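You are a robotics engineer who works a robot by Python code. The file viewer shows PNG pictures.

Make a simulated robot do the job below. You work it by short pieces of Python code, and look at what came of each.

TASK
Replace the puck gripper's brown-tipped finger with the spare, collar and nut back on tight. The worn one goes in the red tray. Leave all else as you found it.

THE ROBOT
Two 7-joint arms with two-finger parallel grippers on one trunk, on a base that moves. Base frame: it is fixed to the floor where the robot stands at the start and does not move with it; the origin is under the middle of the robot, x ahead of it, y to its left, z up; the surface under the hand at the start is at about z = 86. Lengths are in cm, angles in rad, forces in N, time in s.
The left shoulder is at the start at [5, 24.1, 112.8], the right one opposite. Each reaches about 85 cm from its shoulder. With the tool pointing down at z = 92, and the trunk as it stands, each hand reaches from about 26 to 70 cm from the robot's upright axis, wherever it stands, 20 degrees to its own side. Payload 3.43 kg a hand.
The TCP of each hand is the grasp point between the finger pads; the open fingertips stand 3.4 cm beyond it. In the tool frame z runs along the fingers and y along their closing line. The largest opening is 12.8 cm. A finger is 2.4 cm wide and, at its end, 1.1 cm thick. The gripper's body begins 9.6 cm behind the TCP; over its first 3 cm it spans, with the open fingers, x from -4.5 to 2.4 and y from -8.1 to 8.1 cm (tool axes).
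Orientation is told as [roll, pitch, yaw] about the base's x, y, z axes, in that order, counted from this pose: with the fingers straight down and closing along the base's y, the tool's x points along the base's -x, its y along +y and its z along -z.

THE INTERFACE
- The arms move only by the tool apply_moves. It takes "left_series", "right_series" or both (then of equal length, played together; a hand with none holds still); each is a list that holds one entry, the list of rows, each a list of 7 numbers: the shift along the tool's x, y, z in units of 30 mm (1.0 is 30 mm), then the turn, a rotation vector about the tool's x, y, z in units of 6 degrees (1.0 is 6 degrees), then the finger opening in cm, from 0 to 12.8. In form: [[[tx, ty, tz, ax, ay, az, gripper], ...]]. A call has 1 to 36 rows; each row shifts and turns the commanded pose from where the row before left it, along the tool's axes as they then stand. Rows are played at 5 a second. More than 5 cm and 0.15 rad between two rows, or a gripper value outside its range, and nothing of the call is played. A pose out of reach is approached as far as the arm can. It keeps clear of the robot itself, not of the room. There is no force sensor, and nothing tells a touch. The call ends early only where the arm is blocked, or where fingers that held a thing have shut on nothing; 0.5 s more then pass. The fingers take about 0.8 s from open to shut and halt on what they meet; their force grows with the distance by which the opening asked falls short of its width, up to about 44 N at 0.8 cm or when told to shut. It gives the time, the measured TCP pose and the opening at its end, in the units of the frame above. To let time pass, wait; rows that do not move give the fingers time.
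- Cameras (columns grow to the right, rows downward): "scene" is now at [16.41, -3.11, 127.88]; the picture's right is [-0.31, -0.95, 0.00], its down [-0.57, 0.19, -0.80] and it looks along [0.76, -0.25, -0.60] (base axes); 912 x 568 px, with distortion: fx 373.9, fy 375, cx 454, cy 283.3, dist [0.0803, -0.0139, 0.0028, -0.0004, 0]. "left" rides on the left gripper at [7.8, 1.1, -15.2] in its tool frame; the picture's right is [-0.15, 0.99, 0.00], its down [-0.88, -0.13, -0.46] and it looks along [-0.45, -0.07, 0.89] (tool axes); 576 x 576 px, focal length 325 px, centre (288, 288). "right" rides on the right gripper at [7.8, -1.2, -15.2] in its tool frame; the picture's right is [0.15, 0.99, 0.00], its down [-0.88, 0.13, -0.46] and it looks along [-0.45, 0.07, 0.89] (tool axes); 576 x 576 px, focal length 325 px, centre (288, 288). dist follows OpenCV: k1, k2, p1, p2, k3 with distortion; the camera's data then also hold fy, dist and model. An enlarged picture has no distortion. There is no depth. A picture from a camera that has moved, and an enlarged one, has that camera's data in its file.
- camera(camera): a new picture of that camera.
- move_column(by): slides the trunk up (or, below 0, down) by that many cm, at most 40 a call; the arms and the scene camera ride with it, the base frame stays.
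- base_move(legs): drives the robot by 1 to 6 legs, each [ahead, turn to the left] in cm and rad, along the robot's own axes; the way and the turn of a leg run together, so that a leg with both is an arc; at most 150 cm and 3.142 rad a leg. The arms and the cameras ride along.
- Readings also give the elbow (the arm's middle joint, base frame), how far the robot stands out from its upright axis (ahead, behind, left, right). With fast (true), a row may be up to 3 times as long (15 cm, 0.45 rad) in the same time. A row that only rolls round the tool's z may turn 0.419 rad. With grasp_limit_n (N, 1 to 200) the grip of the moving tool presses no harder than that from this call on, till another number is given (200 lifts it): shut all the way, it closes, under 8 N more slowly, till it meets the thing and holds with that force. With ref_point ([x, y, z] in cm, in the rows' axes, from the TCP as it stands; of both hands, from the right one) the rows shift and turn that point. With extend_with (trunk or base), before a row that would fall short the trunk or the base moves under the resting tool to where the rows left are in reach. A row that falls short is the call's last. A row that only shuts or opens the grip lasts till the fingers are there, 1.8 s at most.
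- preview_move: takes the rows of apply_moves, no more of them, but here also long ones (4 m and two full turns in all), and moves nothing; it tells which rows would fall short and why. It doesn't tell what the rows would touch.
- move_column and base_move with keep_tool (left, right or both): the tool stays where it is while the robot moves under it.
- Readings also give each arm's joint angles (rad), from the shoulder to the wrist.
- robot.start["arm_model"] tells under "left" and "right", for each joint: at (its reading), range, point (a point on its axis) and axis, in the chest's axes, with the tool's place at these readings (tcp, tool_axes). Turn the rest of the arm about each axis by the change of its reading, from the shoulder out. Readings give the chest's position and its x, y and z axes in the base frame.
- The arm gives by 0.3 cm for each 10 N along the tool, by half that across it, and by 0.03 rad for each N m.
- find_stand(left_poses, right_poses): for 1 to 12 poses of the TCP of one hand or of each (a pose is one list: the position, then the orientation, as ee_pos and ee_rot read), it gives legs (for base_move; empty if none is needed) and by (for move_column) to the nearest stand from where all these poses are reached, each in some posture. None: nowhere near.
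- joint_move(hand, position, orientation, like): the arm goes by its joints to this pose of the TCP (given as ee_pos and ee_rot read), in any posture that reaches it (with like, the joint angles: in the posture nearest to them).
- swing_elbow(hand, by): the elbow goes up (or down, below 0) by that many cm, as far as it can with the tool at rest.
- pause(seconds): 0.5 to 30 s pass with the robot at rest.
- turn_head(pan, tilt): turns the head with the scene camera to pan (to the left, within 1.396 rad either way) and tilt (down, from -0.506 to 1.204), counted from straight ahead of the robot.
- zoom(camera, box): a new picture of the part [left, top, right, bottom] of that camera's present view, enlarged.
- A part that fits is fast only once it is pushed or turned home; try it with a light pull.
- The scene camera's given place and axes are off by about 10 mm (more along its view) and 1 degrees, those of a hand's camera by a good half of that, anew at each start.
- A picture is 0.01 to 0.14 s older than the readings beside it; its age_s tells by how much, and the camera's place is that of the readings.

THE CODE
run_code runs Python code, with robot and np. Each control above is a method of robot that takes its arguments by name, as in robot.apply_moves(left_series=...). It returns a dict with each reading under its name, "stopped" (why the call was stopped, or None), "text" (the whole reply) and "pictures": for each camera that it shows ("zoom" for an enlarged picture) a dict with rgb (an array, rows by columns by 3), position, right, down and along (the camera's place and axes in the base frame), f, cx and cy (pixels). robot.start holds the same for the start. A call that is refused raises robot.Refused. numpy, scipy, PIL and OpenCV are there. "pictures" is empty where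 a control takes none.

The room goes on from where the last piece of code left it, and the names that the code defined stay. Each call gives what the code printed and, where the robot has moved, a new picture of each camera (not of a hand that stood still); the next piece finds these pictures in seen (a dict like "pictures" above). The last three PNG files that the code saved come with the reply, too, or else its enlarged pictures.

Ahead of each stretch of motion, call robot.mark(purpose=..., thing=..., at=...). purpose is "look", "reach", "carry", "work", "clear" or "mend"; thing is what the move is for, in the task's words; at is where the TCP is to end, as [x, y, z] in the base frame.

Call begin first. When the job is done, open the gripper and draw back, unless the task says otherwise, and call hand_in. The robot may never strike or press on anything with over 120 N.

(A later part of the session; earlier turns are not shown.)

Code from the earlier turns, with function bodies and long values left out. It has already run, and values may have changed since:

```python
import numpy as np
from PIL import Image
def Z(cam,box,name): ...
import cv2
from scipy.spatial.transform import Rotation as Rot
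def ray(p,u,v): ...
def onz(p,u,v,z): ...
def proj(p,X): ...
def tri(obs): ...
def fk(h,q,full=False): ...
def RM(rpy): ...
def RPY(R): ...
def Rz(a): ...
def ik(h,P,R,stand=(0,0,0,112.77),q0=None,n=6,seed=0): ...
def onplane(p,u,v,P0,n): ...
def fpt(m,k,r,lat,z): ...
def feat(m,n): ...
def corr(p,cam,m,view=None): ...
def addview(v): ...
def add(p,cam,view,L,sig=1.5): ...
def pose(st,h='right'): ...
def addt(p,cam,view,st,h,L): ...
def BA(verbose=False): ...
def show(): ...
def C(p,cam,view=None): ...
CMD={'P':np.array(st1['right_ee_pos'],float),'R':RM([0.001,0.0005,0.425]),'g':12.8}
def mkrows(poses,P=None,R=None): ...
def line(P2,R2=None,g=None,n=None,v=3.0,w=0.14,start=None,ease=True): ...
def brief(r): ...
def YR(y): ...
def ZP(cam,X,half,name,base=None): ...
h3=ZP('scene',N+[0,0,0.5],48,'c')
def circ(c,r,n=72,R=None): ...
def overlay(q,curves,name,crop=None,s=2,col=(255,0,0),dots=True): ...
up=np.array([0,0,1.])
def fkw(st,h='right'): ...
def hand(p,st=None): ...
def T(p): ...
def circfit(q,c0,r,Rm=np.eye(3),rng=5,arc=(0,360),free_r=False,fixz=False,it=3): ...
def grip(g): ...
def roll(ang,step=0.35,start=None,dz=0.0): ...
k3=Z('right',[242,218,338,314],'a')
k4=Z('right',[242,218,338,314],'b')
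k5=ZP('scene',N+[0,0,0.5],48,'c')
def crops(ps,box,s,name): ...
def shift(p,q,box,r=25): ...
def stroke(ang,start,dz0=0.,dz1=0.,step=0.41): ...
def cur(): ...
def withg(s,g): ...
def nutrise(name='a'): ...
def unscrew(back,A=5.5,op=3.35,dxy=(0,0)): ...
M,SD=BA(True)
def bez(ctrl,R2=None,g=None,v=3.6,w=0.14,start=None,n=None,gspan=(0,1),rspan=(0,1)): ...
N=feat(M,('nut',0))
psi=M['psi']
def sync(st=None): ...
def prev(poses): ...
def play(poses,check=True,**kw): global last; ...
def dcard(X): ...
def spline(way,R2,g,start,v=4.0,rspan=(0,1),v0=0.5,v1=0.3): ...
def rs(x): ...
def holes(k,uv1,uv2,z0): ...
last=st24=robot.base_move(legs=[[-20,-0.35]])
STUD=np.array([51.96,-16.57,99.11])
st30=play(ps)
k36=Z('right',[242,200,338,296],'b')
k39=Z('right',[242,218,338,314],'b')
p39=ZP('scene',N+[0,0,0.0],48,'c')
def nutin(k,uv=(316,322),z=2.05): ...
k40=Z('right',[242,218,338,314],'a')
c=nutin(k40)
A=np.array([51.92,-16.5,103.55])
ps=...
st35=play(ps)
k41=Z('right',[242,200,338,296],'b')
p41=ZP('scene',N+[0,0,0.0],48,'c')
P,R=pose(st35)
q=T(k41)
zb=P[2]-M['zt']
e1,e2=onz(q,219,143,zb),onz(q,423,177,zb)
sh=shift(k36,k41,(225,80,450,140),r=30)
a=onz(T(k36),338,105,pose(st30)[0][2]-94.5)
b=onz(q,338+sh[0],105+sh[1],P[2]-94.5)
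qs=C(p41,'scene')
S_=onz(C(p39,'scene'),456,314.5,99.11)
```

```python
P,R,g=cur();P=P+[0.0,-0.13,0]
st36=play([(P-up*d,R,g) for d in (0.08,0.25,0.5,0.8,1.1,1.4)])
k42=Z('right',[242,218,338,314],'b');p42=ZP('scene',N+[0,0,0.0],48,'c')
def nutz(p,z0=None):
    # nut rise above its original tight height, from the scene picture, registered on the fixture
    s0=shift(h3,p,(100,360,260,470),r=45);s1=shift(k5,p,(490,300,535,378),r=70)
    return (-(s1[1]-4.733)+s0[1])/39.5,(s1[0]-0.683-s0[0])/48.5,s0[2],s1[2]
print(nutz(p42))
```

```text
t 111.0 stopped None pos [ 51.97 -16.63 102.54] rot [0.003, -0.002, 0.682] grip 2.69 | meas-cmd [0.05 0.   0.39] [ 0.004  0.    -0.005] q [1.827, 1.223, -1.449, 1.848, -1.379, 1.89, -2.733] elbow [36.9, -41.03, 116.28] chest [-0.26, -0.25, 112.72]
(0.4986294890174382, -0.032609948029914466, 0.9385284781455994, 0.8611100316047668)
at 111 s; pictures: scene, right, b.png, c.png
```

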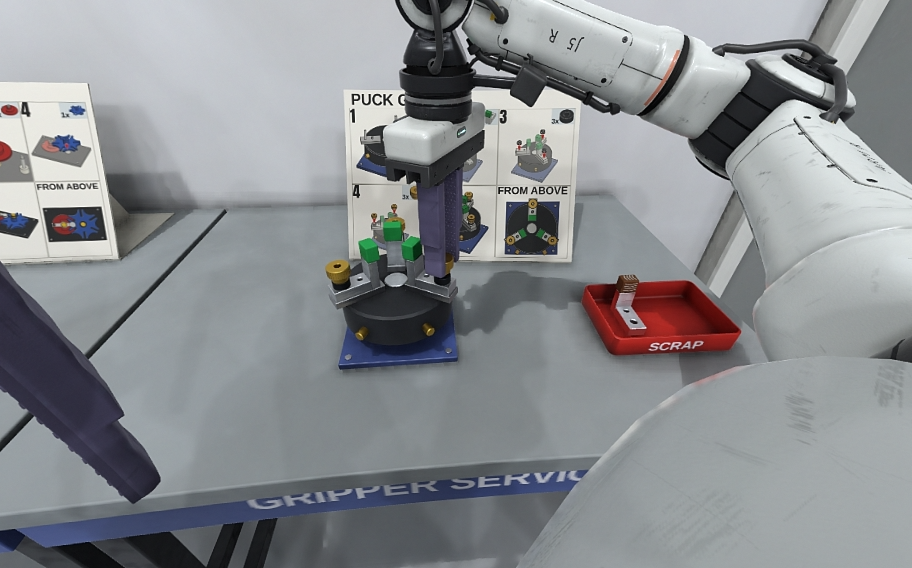

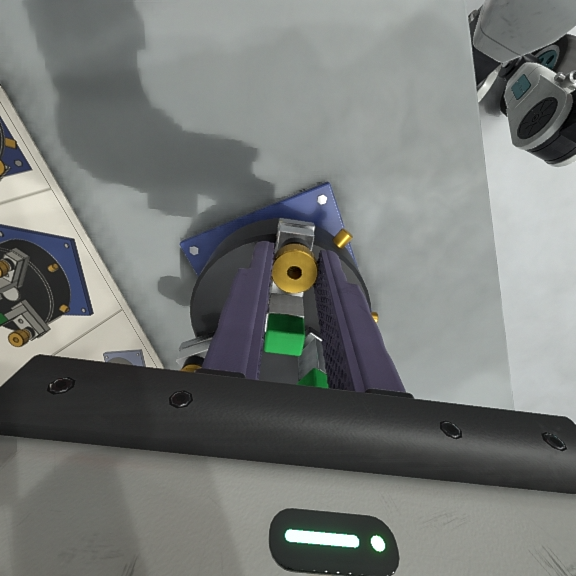

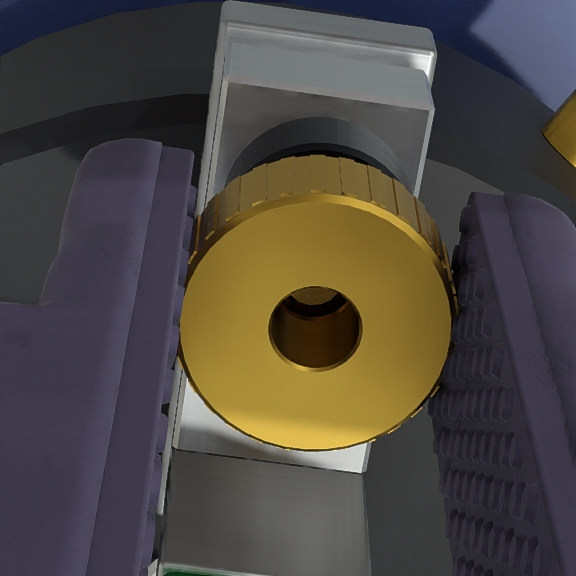

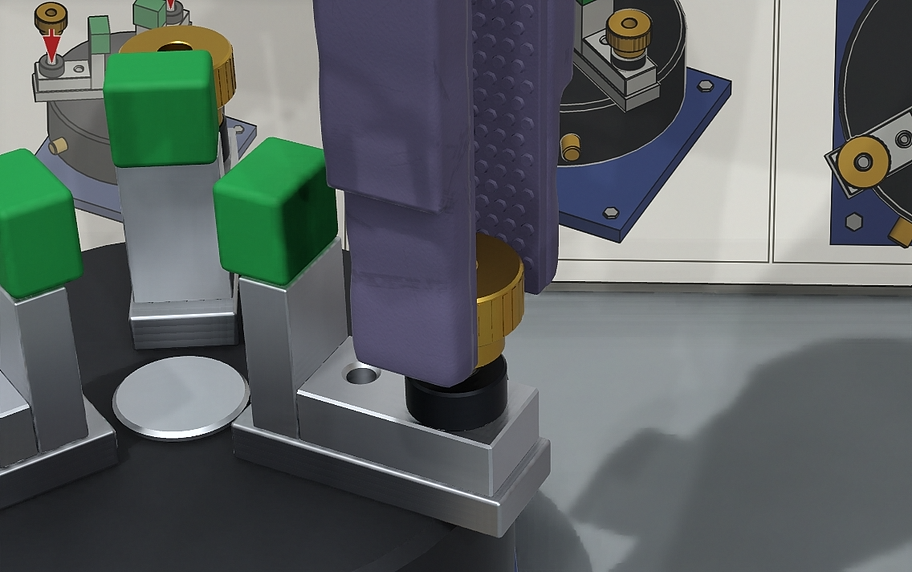

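```python
robot.mark(purpose='work',thing='nut',at=[51.96,-16.6,101.95])
st=play(stroke(-5.5,cur(),dz0=-0.05,dz1=0.0,step=0.33));screwed=5.5
ka=Z('right',[242,218,338,314],'a')
def rewind(dz,A=5.5,op=3.35):
    P,R,g=cur();ps=[(P,R,op)];ps+=stroke(A,ps[-1],dz0=dz);ps.append(withg(ps[-1],0.));return ps
st=play(rewind(0.12))
kb=Z('right',[242,218,338,314],'b');p=ZP('scene',N+[0,0,0.0],48,'c');print(nutz(p));nutin(kb)
```

```text
t 115.1 stopped None pos [ 51.91 -16.76 102.41] rot [-0.001, 0.003, 1.469] grip 2.69 | meas-cmd [-0.01 -0.13  0.31] [-0.003 -0.001 -0.002] q [1.979, 1.222, -1.637, 1.848, -1.347, 1.838, 2.754] elbow [36.62, -40.91, 117.57] chest [-0.24, -0.25, 112.9]
t 119.8 stopped None pos [ 51.77 -16.57 102.33] rot [-0.004, -0.001, 0.688] grip 2.61 | meas-cmd [-0.15  0.06  0.11] [-0.002 -0.003  0.001] q [1.813, 1.223, -1.436, 1.857, -1.386, 1.894, -2.733] elbow [36.77, -41.14, 116.29] chest [-0.21, -0.26, 112.92]
(0.35802931864314436, -0.04921564954826512, 0.9491669535636902, 0.8478766679763794)
nut in tool (array([0.056, 0.018, 2.05 ]), 0.444, 1.4529666399478778) (array([-0.032, -0.002,  2.09 ]), 1.4, 0.189386022224505)
at 120 s; pictures: scene, a.png, b.png, c.png
```

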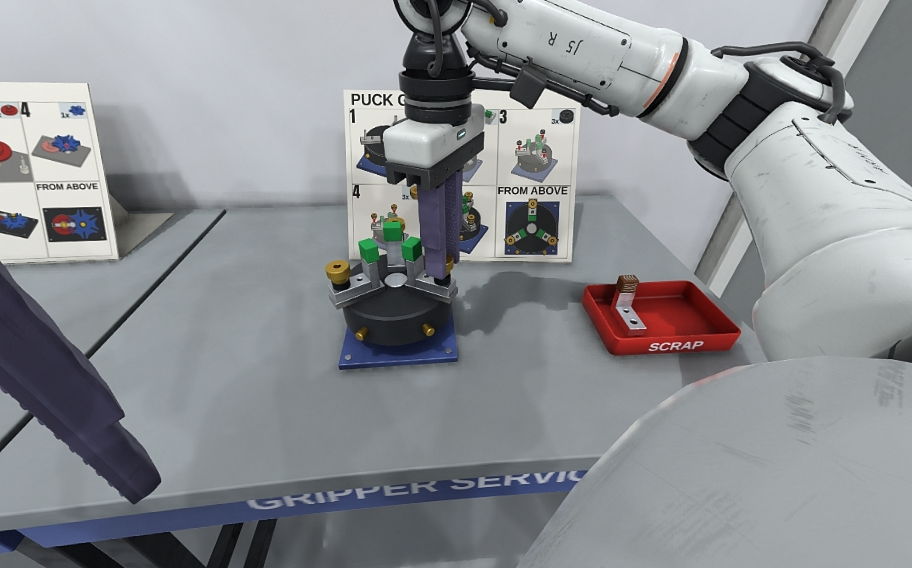

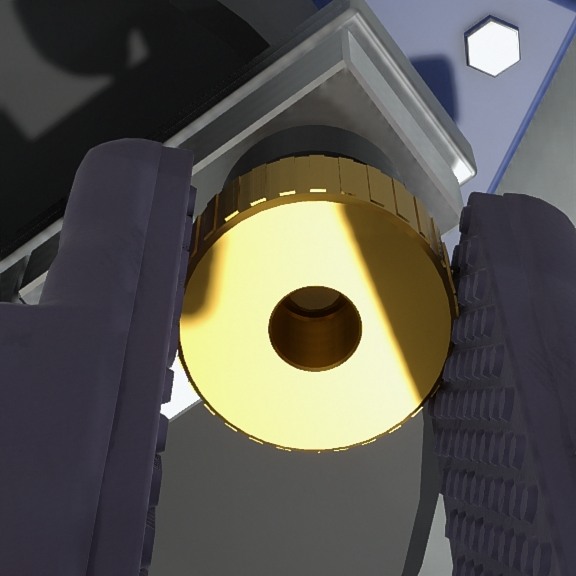

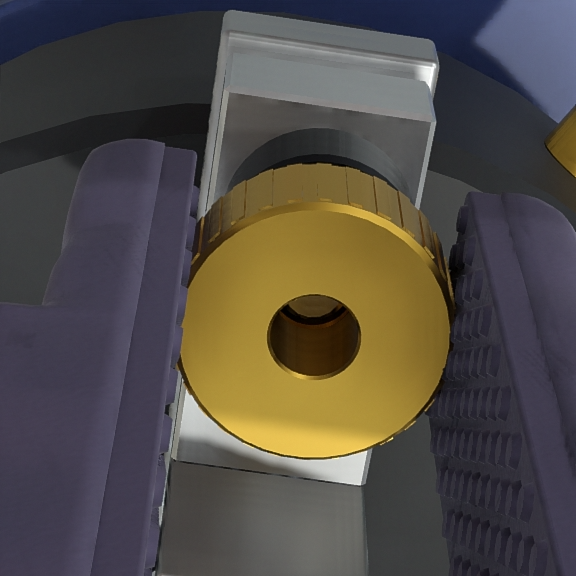

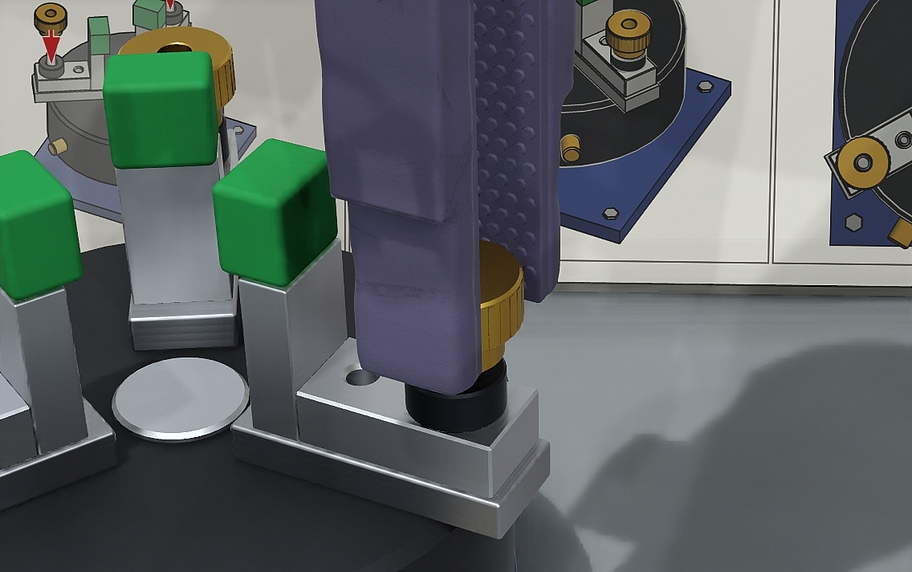

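```python
for i in range(2):
    P,R,g=cur()
    if i==0: P=P+[0.05,0.04,0]
    ps=stroke(-5.5,(P,R,g),dz0=-0.08,dz1=-0.03)
    P,R,g=ps[-1];ps.append((P,R,3.35));ps+=stroke(5.5,ps[-1]);ps.append(withg(ps[-1],0.))
    st=play(ps);screwed+=5.5
    p=ZP('scene',N+[0,0,0.0],48,'c');nz=nutz(p);print(screwed/2/np.pi,nz)
kb=Z('right',[242,218,338,314],'b');nutin(kb)
```

```text
t 127.3 stopped None pos [ 52.01 -16.53 102.15] rot [-0.001, -0.005, 0.687] grip 2.71 | meas-cmd [0.04 0.06 0.04] [ 0.002 -0.004 -0.   ] q [1.806, 1.227, -1.435, 1.857, -1.388, 1.885, -2.735] elbow [37.12, -41.12, 115.83] chest [-0.21, -0.25, 112.95]
1.7507043740108488 (0.2219159655223919, -0.06178330933064529, 0.9513071775436401, 0.7386505603790283)
t 134.8 stopped None pos [ 51.94 -16.51 102.01] rot [-0.001, 0.003, 0.692] grip 2.64 | meas-cmd [-0.03  0.08  0.01] [-0.003  0.002  0.005] q [1.815, 1.22, -1.447, 1.848, -1.386, 1.888, -2.74] elbow [37.41, -40.66, 116.0] chest [-0.22, -0.24, 112.88]
2.626056561016273 (0.13937522350685508, -0.03514206689411832, 0.934051513671875, 0.7596002817153931)
nut in tool (array([ 0.05 , -0.004,  2.05 ]), 0.444, 0.42405712165883913) (array([ 0.034, -0.006,  2.09 ]), 1.4, 0.26856157736142217)
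at 135 s; pictures: scene, c.png, b.png
```

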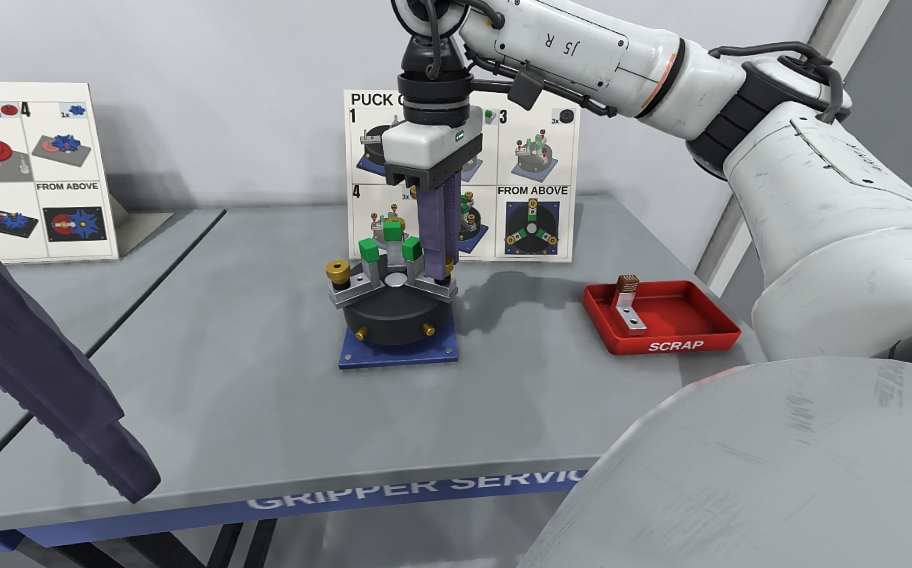

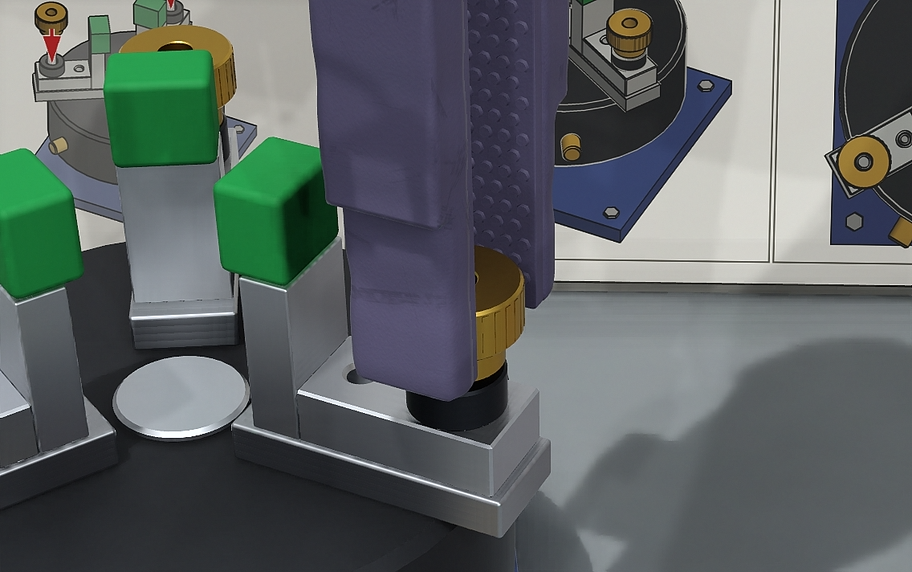

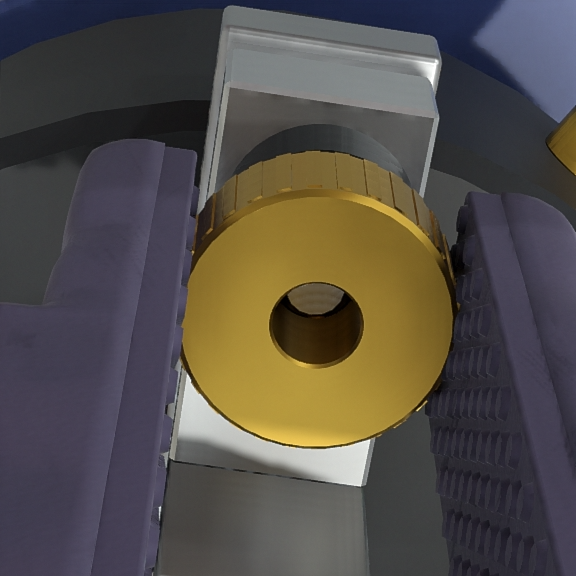

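```python
def unwrap(k):
    q=T(k);c=circfit(q,[0.02,0,2.09],1.4,rng=10,arc=(115,245),fixz=True,it=4)[0]
    a=np.radians(np.linspace(-50,50,800));zz=np.linspace(-0.1,1.2,90)
    X=np.stack(np.broadcast_arrays(c[0]+1.41*np.cos(a)[None],c[1]+1.41*np.sin(a)[None],c[2]+zz[:,None]),-1)-q['position']
    u=q['cx']+q['f']*(X@q['right'])/(X@q['along']);v=q['cy']+q['f']*(X@q['down'])/(X@q['along'])
    return cv2.remap(np.ascontiguousarray(k['rgb']),u.astype(np.float32),v.astype(np.float32),cv2.INTER_CUBIC)
KS=[kb]
st=play(stroke(-4.2,cur(),dz0=-0.06,dz1=-0.03))
KS.append(Z('right',[242,218,338,314],'b'))
Image.fromarray(np.vstack([unwrap(k) for k in KS])).save('a.png');p=ZP('scene',N+[0,0,0.0],48,'c')
```

```text
t 137.6 stopped None pos [ 51.97 -16.54 102.11] rot [0.001, 0.002, 2.768] grip 2.64 | meas-cmd [0.   0.05 0.2 ] [-0.002 -0.001 -0.003] q [1.948, 1.225, -1.606, 1.855, -1.358, 1.84, 1.459] elbow [36.89, -41.25, 117.0] chest [-0.2, -0.25, 112.85]
at 138 s; pictures: scene, right, b.png, a.png, c.png
```

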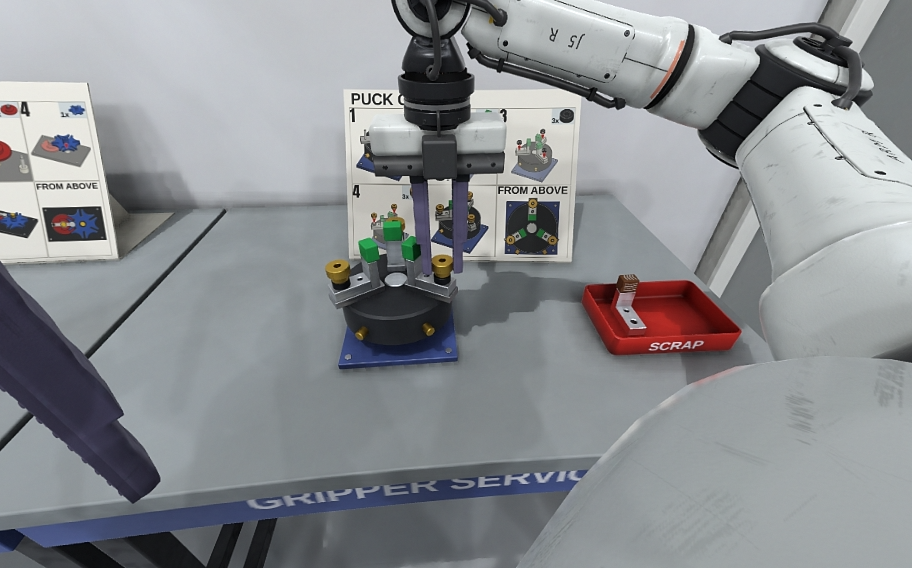

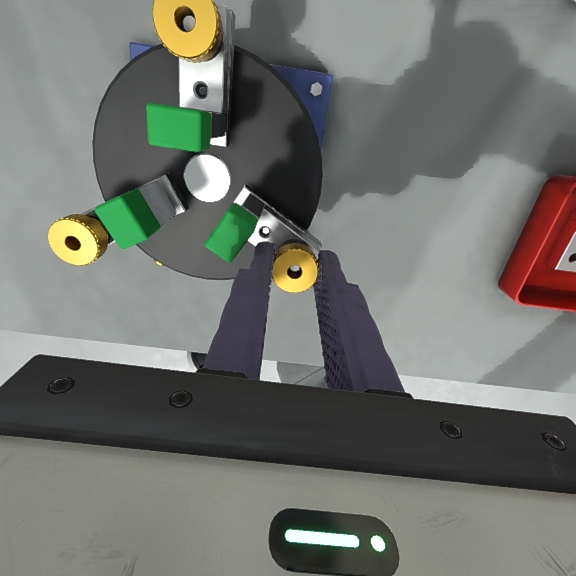

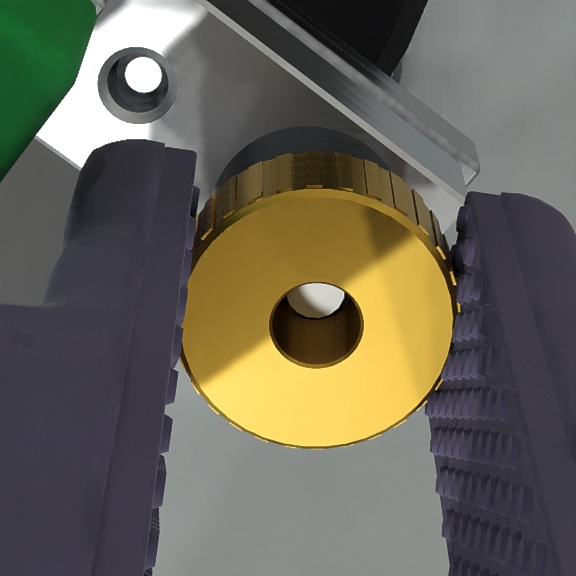

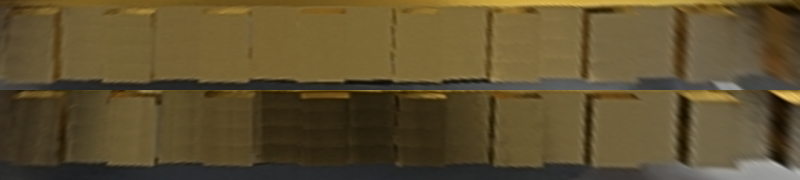

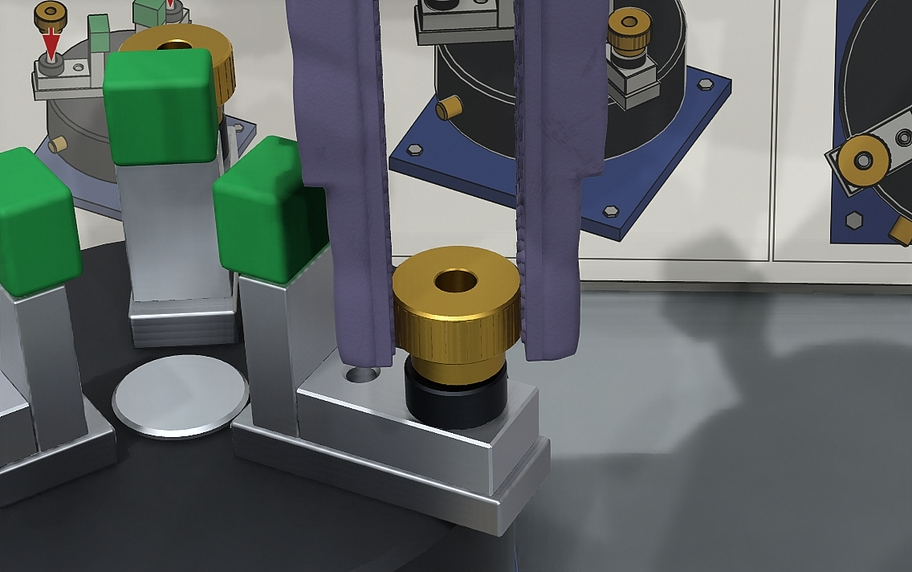

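```python
ps=stroke(-1.3,cur())
P,R,g=ps[-1];ps.append((P,R,3.35));ps+=stroke(5.5,ps[-1]);ps.append(withg(ps[-1],0.))
st=play(ps);screwed+=5.5
p=ZP('scene',N+[0,0,0.0],48,'c');nz=nutz(p);print(screwed/2/np.pi,nz)
KS=[Z('right',[242,218,338,314],'b')]
st=play(stroke(-2.6,cur(),dz0=-0.05,step=0.3));screwed+=2.6
KS.append(Z('right',[242,218,338,314],'b'))
Image.fromarray(np.vstack([unwrap(k) for k in KS])).save('a.png');p=ZP('scene',N+[0,0,0.0],48,'c')
```

```text
t 143.1 stopped None pos [ 51.95 -16.65 102.03] rot [0.002, -0.001, 0.688] grip 2.71 | meas-cmd [-0.02 -0.06  0.12] [0.002 0.    0.001] q [1.815, 1.225, -1.452, 1.854, -1.386, 1.878, -2.737] elbow [37.21, -40.71, 116.38] chest [-0.2, -0.26, 112.94]
3.5014087480216975 (0.022204370933243005, -0.039028146405809934, 0.9502845406532288, 0.8459410667419434)
t 145.4 stopped None pos [ 51.92 -16.67 101.98] rot [0.002, -0.002, -1.91] grip 2.69 | meas-cmd [-0.05 -0.08  0.12] [-0.003 -0.001  0.003] q [1.878, 1.227, -1.529, 1.855, -1.374, 1.859, -0.141] elbow [36.91, -40.96, 116.55] chest [-0.21, -0.25, 112.93]
at 145 s; pictures: scene, right, b.png, a.png, c.png
```

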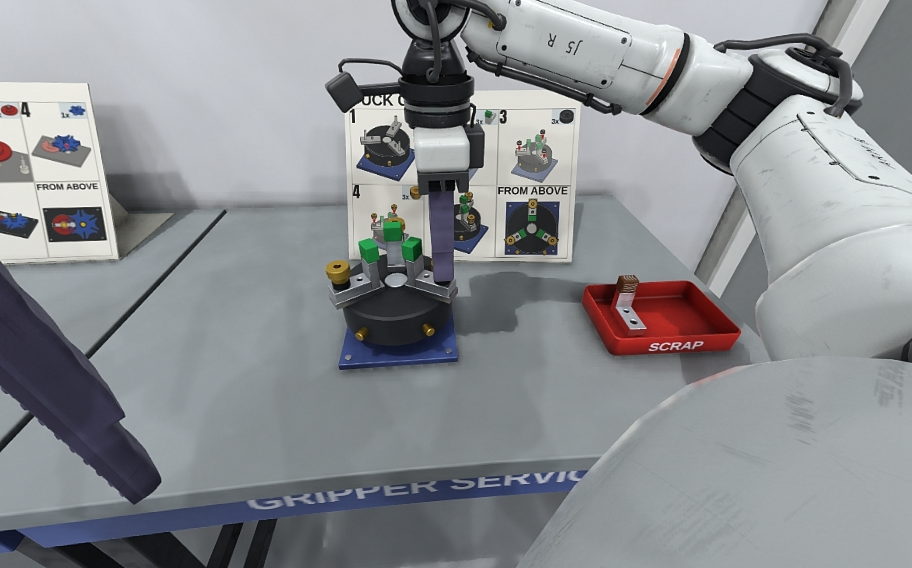

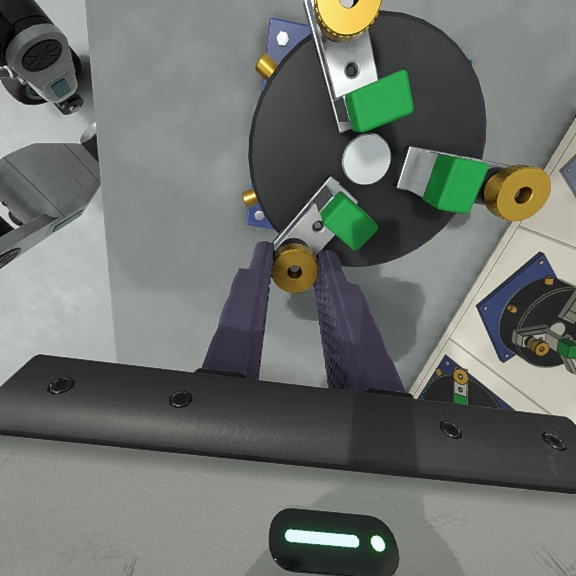

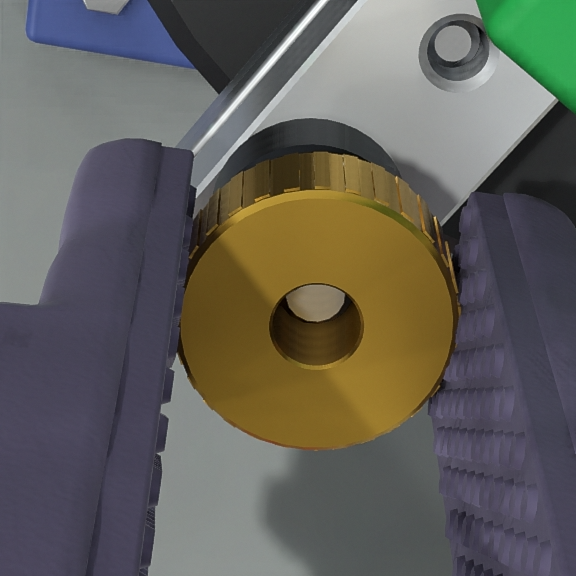

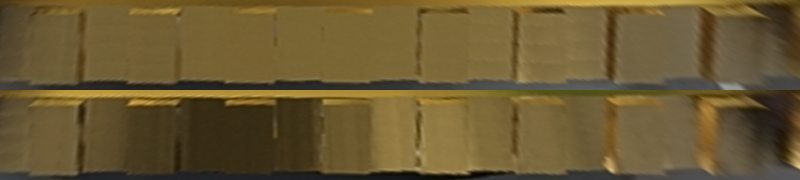

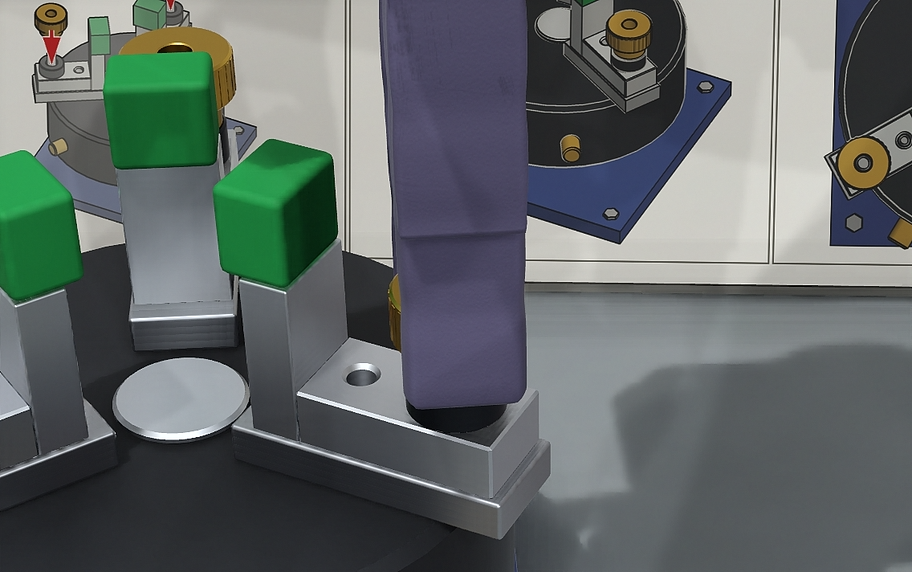

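```python
def phase(k):
    im=unwrap(k).astype(float).mean(2)[25:65].mean(0);d=np.abs(np.gradient(cv2.GaussianBlur(im[None],(0,0),2)[0]))
    x=np.linspace(-50,50,800);m=np.abs(x)>8
    d=d/ (cv2.GaussianBlur(d[None],(0,0),60)[0]+1e-6)
    return [round(float(np.degrees(np.angle((d*np.exp(2j*np.pi*x/12))[mm].sum()))/30),2) for mm in (x<-2,x>2)]
print([phase(k) for k in KS])
for i in range(4):
    P,R,g=cur();st=play([(P,R@Rz(a),g) for a in (0.1,0.21,0.31)]);screwed+=0.31
    KS.append(Z('right',[242,218,338,314],'b'));lag=Rot.from_matrix(pose(st)[1]@CMD['R'].T).as_rotvec()[2]
    dp=(np.array(phase(KS[-1]))-phase(KS[-2])+6)%12-6
    print('turns',screwed/2/np.pi,'lag',lag,'phase',phase(KS[-1]),dp)
    if lag>0.012 or np.abs(dp).min()>1.2: break
Image.fromarray(np.vstack([unwrap(k) for k in KS])).save('a.png');p=ZP('scene',N+[0,0,0.0],48,'c')
```

```text
[[-3.4, 2.34], [-3.18, 2.29]]
t 146.3 stopped None pos [ 51.91 -16.62 101.97] rot [0.001, 0.0, -2.218] grip 2.69 | meas-cmd [-0.06 -0.03  0.11] [-0.001 -0.001  0.005] q [1.873, 1.225, -1.524, 1.855, -1.374, 1.861, 0.168] elbow [37.04, -41.09, 116.77] chest [-0.16, -0.25, 112.8]
turns 3.964549632419113 lag 0.0045747884667322975 phase [-3.41, 2.09] [-0.23 -0.2 ]
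t 147.3 stopped None pos [ 51.91 -16.62 101.97] rot [0.001, -0.002, -2.527] grip 2.69 | meas-cmd [-0.06 -0.03  0.11] [-0.002  0.001  0.006] q [1.909, 1.227, -1.569, 1.855, -1.367, 1.847, 0.473] elbow [36.83, -41.0, 116.97] chest [-0.21, -0.22, 112.93]
turns 4.0138876647776005 lag 0.005575786525134006 phase [-4.05, 2.15] [-0.64  0.06]
t 148.2 stopped None pos [ 51.93 -16.61 101.99] rot [0.001, -0.002, -2.839] grip 2.66 | meas-cmd [-0.04 -0.02  0.13] [-0.002  0.002  0.004] q [1.904, 1.227, -1.562, 1.854, -1.367, 1.848, 0.784] elbow [36.83, -41.0, 116.97] chest [-0.2, -0.21, 112.93]
turns 4.063225697136088 lag 0.003575787358469242 phase [0.68, 5.61] [4.73 3.46]
at 148 s; pictures: scene, right, b.png, a.png, c.png
```

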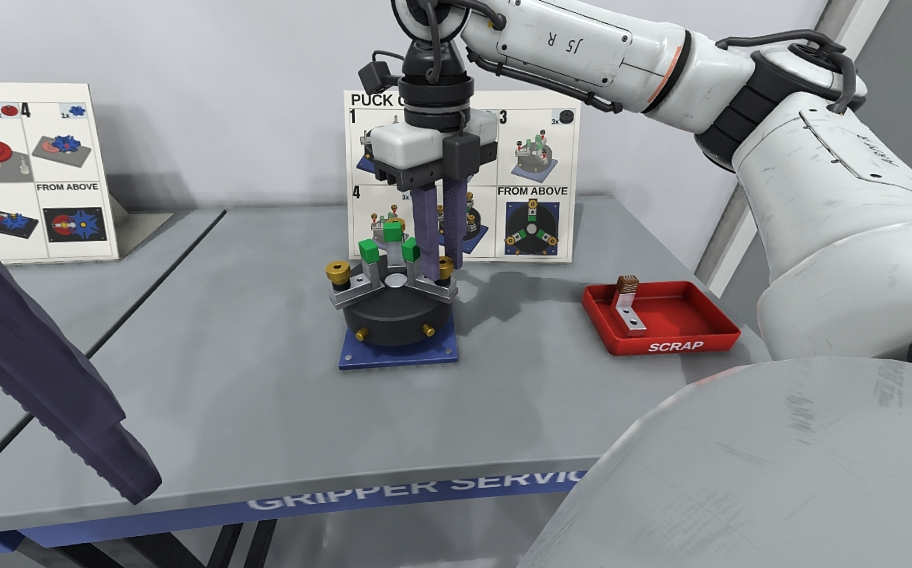

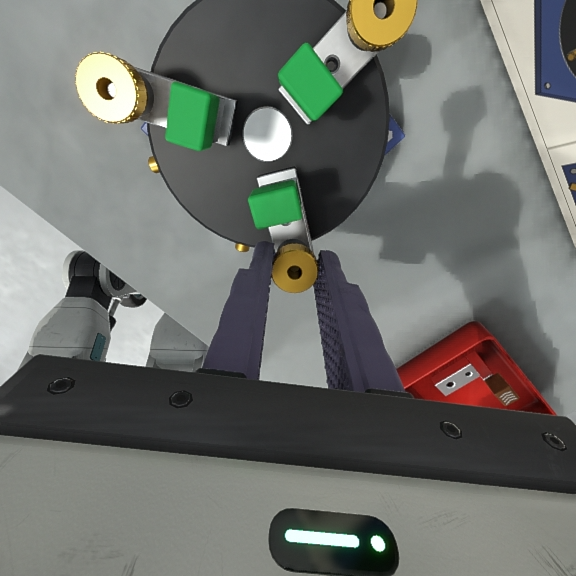

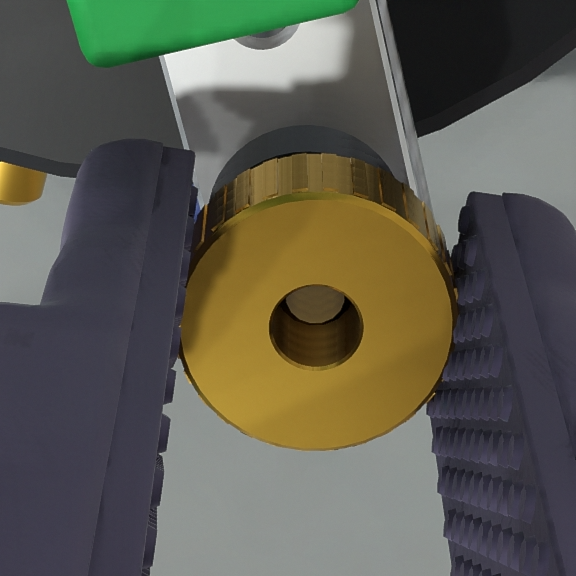

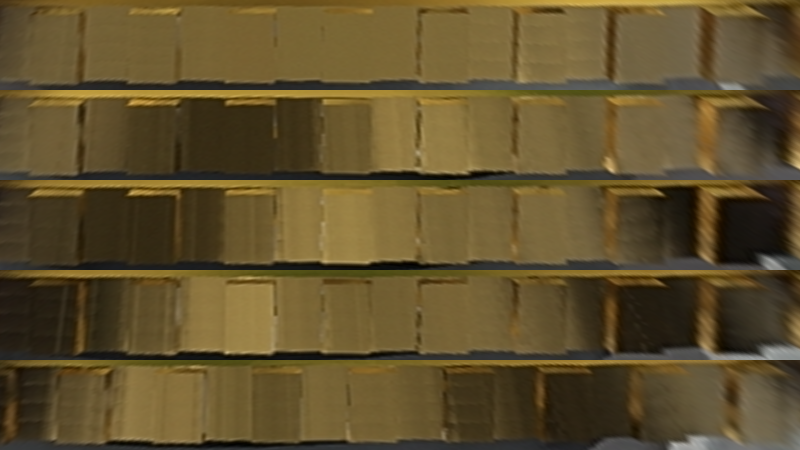

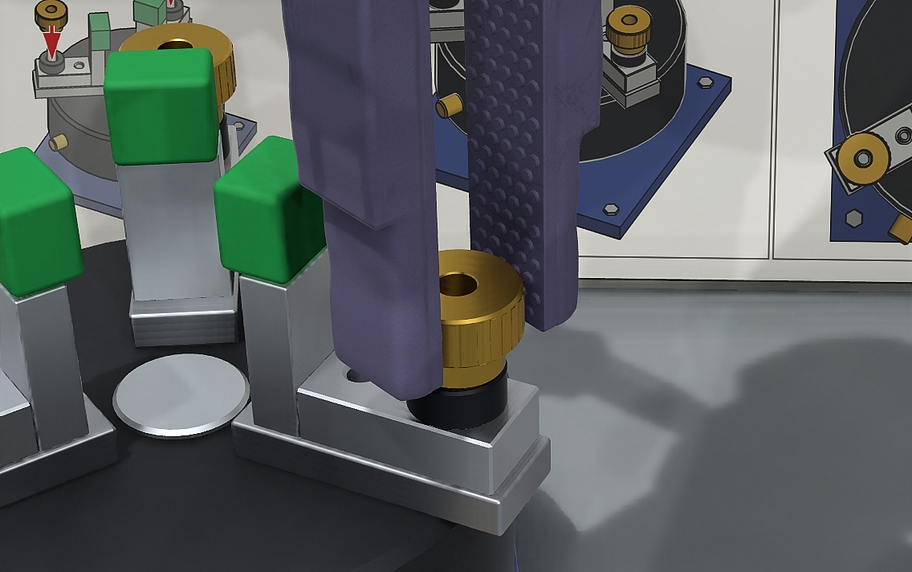

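```python
pA=p
P,R,g=cur();stA=last;st=play([(P,R@Rz(a),g) for a in (0.08,0.17,0.26)]);screwed+=0.26
KS.append(Z('right',[242,218,338,314],'b'))
print(phase(KS[-2]),phase(KS[-1]),np.degrees(st['right_ee_rot'][2]-stA['right_ee_rot'][2]))
Image.fromarray(np.vstack([unwrap(k) for k in KS[-3:]])).save('a.png');pB=ZP('scene',N+[0,0,0.0],48,'c')
crops([pA,pB],(420,240,540,440),4,'b')
```

```text
t 149.3 stopped None pos [ 51.94 -16.61 102.  ] rot [-0.001, -0.002, -3.09] grip 2.64 | meas-cmd [-0.03 -0.02  0.14] [0.001 0.002 0.013] q [1.901, 1.227, -1.559, 1.854, -1.367, 1.848, 1.033] elbow [36.83, -41.0, 116.97] chest [-0.21, -0.22, 112.93]
[0.68, 5.61] [4.77, -1.82] -14.381240657783657
at 149 s; pictures: scene, right, a.png, c.png, b.png
```

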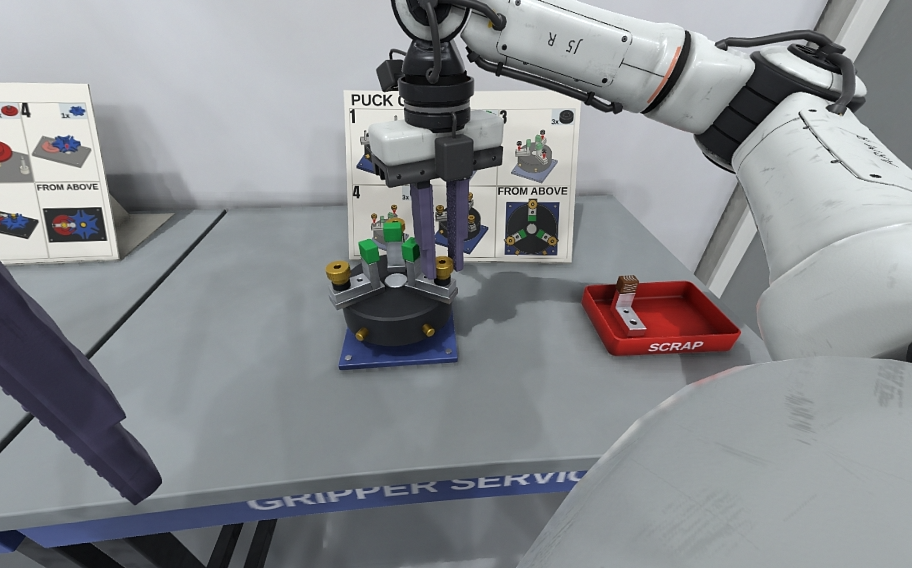

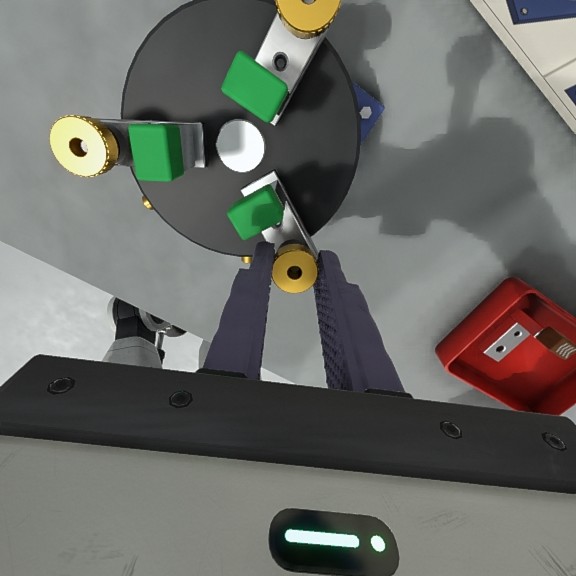

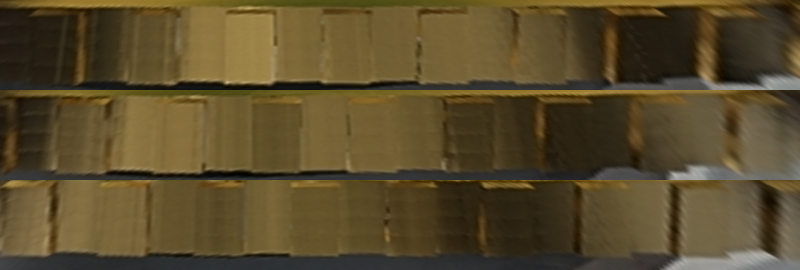

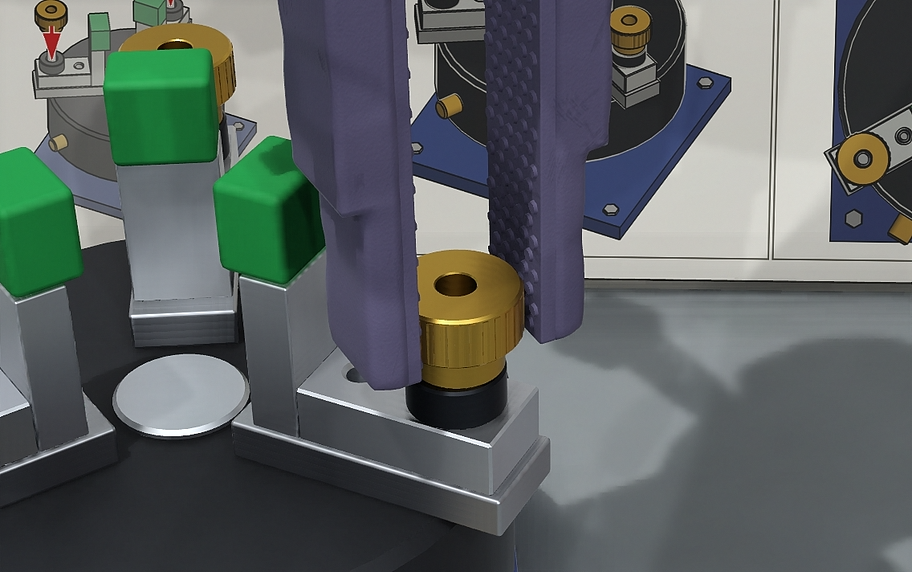

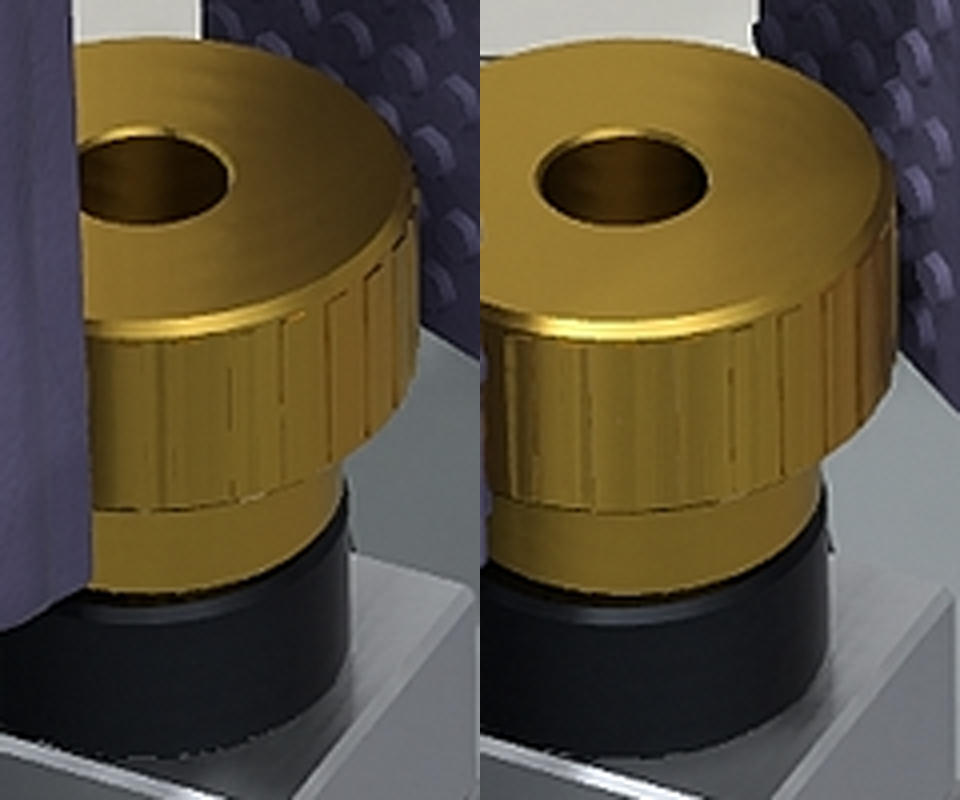

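```python
PS=[pB]
for i in range(3):
    P,R,g=cur();stA=last;st=play([(P,R@Rz(a),g) for a in (0.06,0.12,0.17)]);screwed+=0.17
    KS.append(Z('right',[242,218,338,314],'b'))
    dh=np.degrees(st['right_joint angles'][6]-stA['right_joint angles'][6])
    mv=((np.array(phase(KS[-1]))-phase(KS[-2]))+dh+1.2)%12-1.2
    print('hand turned',dh,'nut turned',mv)
    PS.append(ZP('scene',N+[0,0,0.0],48,'c'))
    if np.abs(mv).mean()<1.0: break
Image.fromarray(np.vstack([unwrap(k) for k in KS[-4:]])).save('a.png')
crops(PS,(390,240,530,440),2,'b')
```

```text
t 150.2 stopped None pos [ 51.93 -16.61 102.  ] rot [0.0, -0.003, 3.023] grip 2.66 | meas-cmd [-0.04 -0.02  0.14] [0.    0.003 0.012] q [1.899, 1.227, -1.557, 1.854, -1.368, 1.848, 1.204] elbow [36.73, -41.35, 117.23] chest [-0.22, -0.22, 112.93]
hand turned 9.797578296737079 nut turned [4.328 4.258]
t 151.1 stopped None pos [ 52.03 -16.53 101.86] rot [-0.001, -0.001, 2.85] grip 2.68 | meas-cmd [0.06 0.06 0.  ] [0.001 0.001 0.009] q [1.897, 1.227, -1.555, 1.852, -1.368, 1.848, 1.375] elbow [36.73, -41.35, 117.23] chest [-0.21, -0.22, 112.93]
hand turned 9.797578296737079 nut turned [0.548 0.068]
at 151 s; pictures: scene, right, c.png, a.png, b.png
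```

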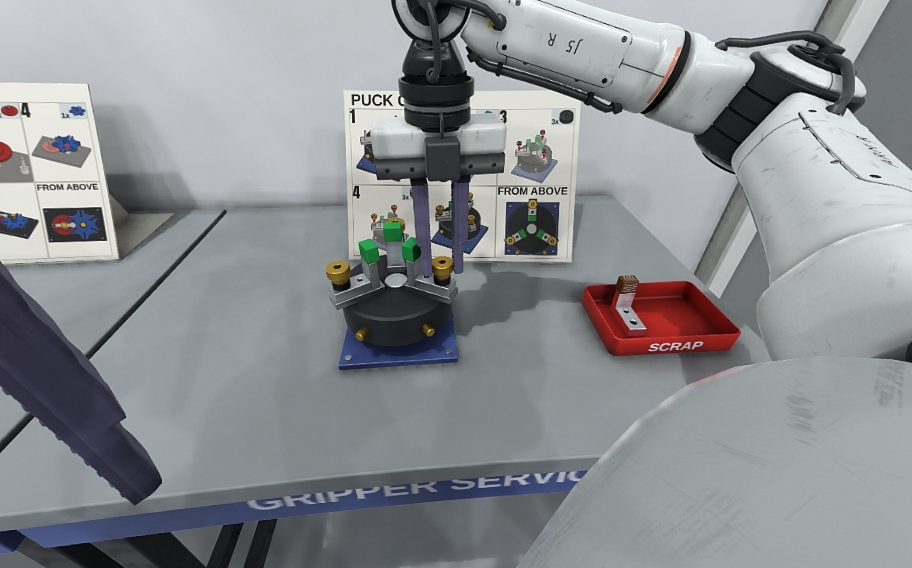

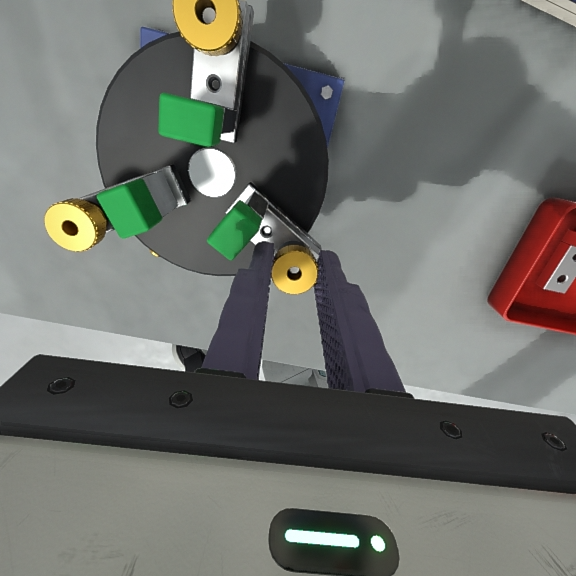

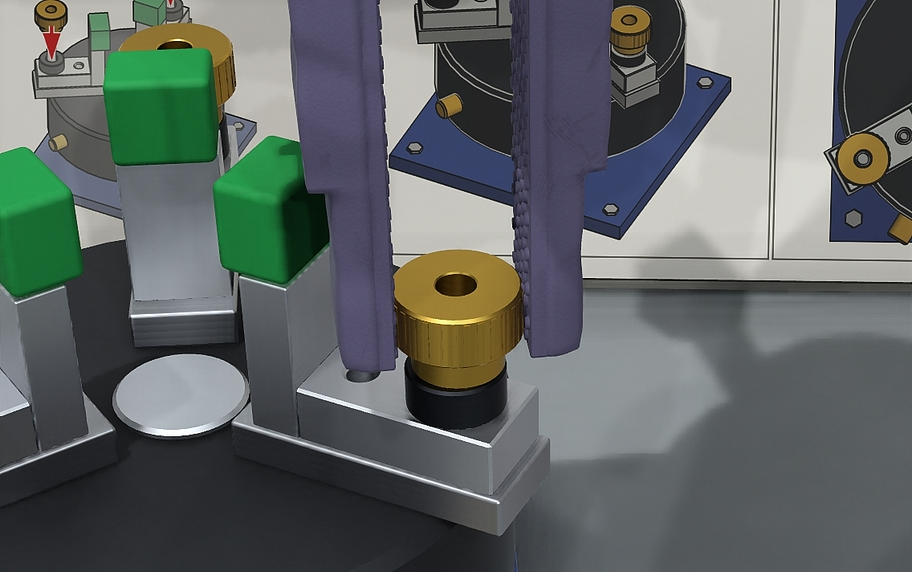

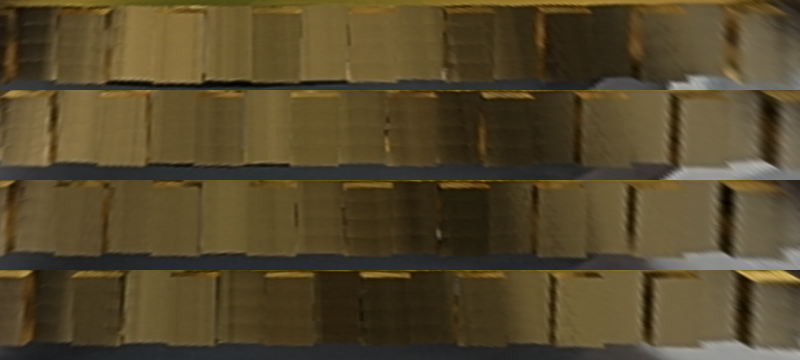

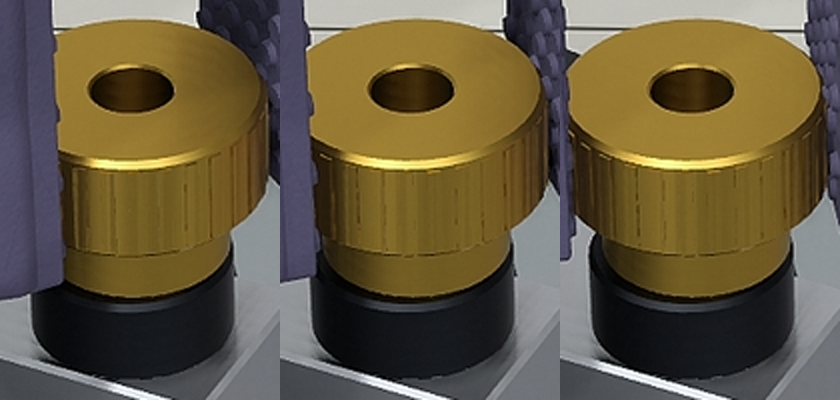

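```python
print('slip when first loosened',phase(k3),phase(k4))
p0=PS[-1]
P,R,g=cur();st=play([(P+up*0.2,R,g),(P+up*0.4,R,g)])
p1=ZP('scene',N+[0,0,0.0],48,'c')
for p in (p0,p1):
    a=shift(h3,p,(425,285,485,327),r=40);b=shift(h3,p,(100,360,240,470),r=40);c=shift(h3,p,(100,65,215,190),r=40);d=shift(h3,p,(470,522,540,530),r=30)
    print(a,b,c,'rise vs original',(b[1]-a[1])/39.5)
im0=h3['rgb'][260:480,380:540];im1=p1['rgb'][237:457,380:540]
Image.fromarray(cv2.resize(np.hstack([im0,im1]),None,fx=3.5,fy=3.5,interpolation=cv2.INTER_CUBIC)).save('a.png')
```

```text
slip when first loosened [-2.63, 2.63] [-2.52, 2.9]
t 151.7 stopped None pos [ 52.04 -16.53 101.86] rot [0.0, -0.005, 2.844] grip 2.68 | meas-cmd [ 0.07  0.06 -0.4 ] [0.001 0.005 0.003] q [1.899, 1.227, -1.553, 1.852, -1.367, 1.85, 1.379] elbow [36.73, -41.35, 117.23] chest [-0.04, -0.21, 112.82]
[  0.414 -22.243   0.952] [  2.215 -23.398   0.964] [  3.001 -22.756   0.919] rise vs original -0.02923561085628558
[ -4.106 -17.323   0.956] [ -2.999 -18.456   0.963] [ -2.203 -18.109   0.926] rise vs original -0.02868266497986226
at 152 s; pictures: scene, c.png, a.png
```

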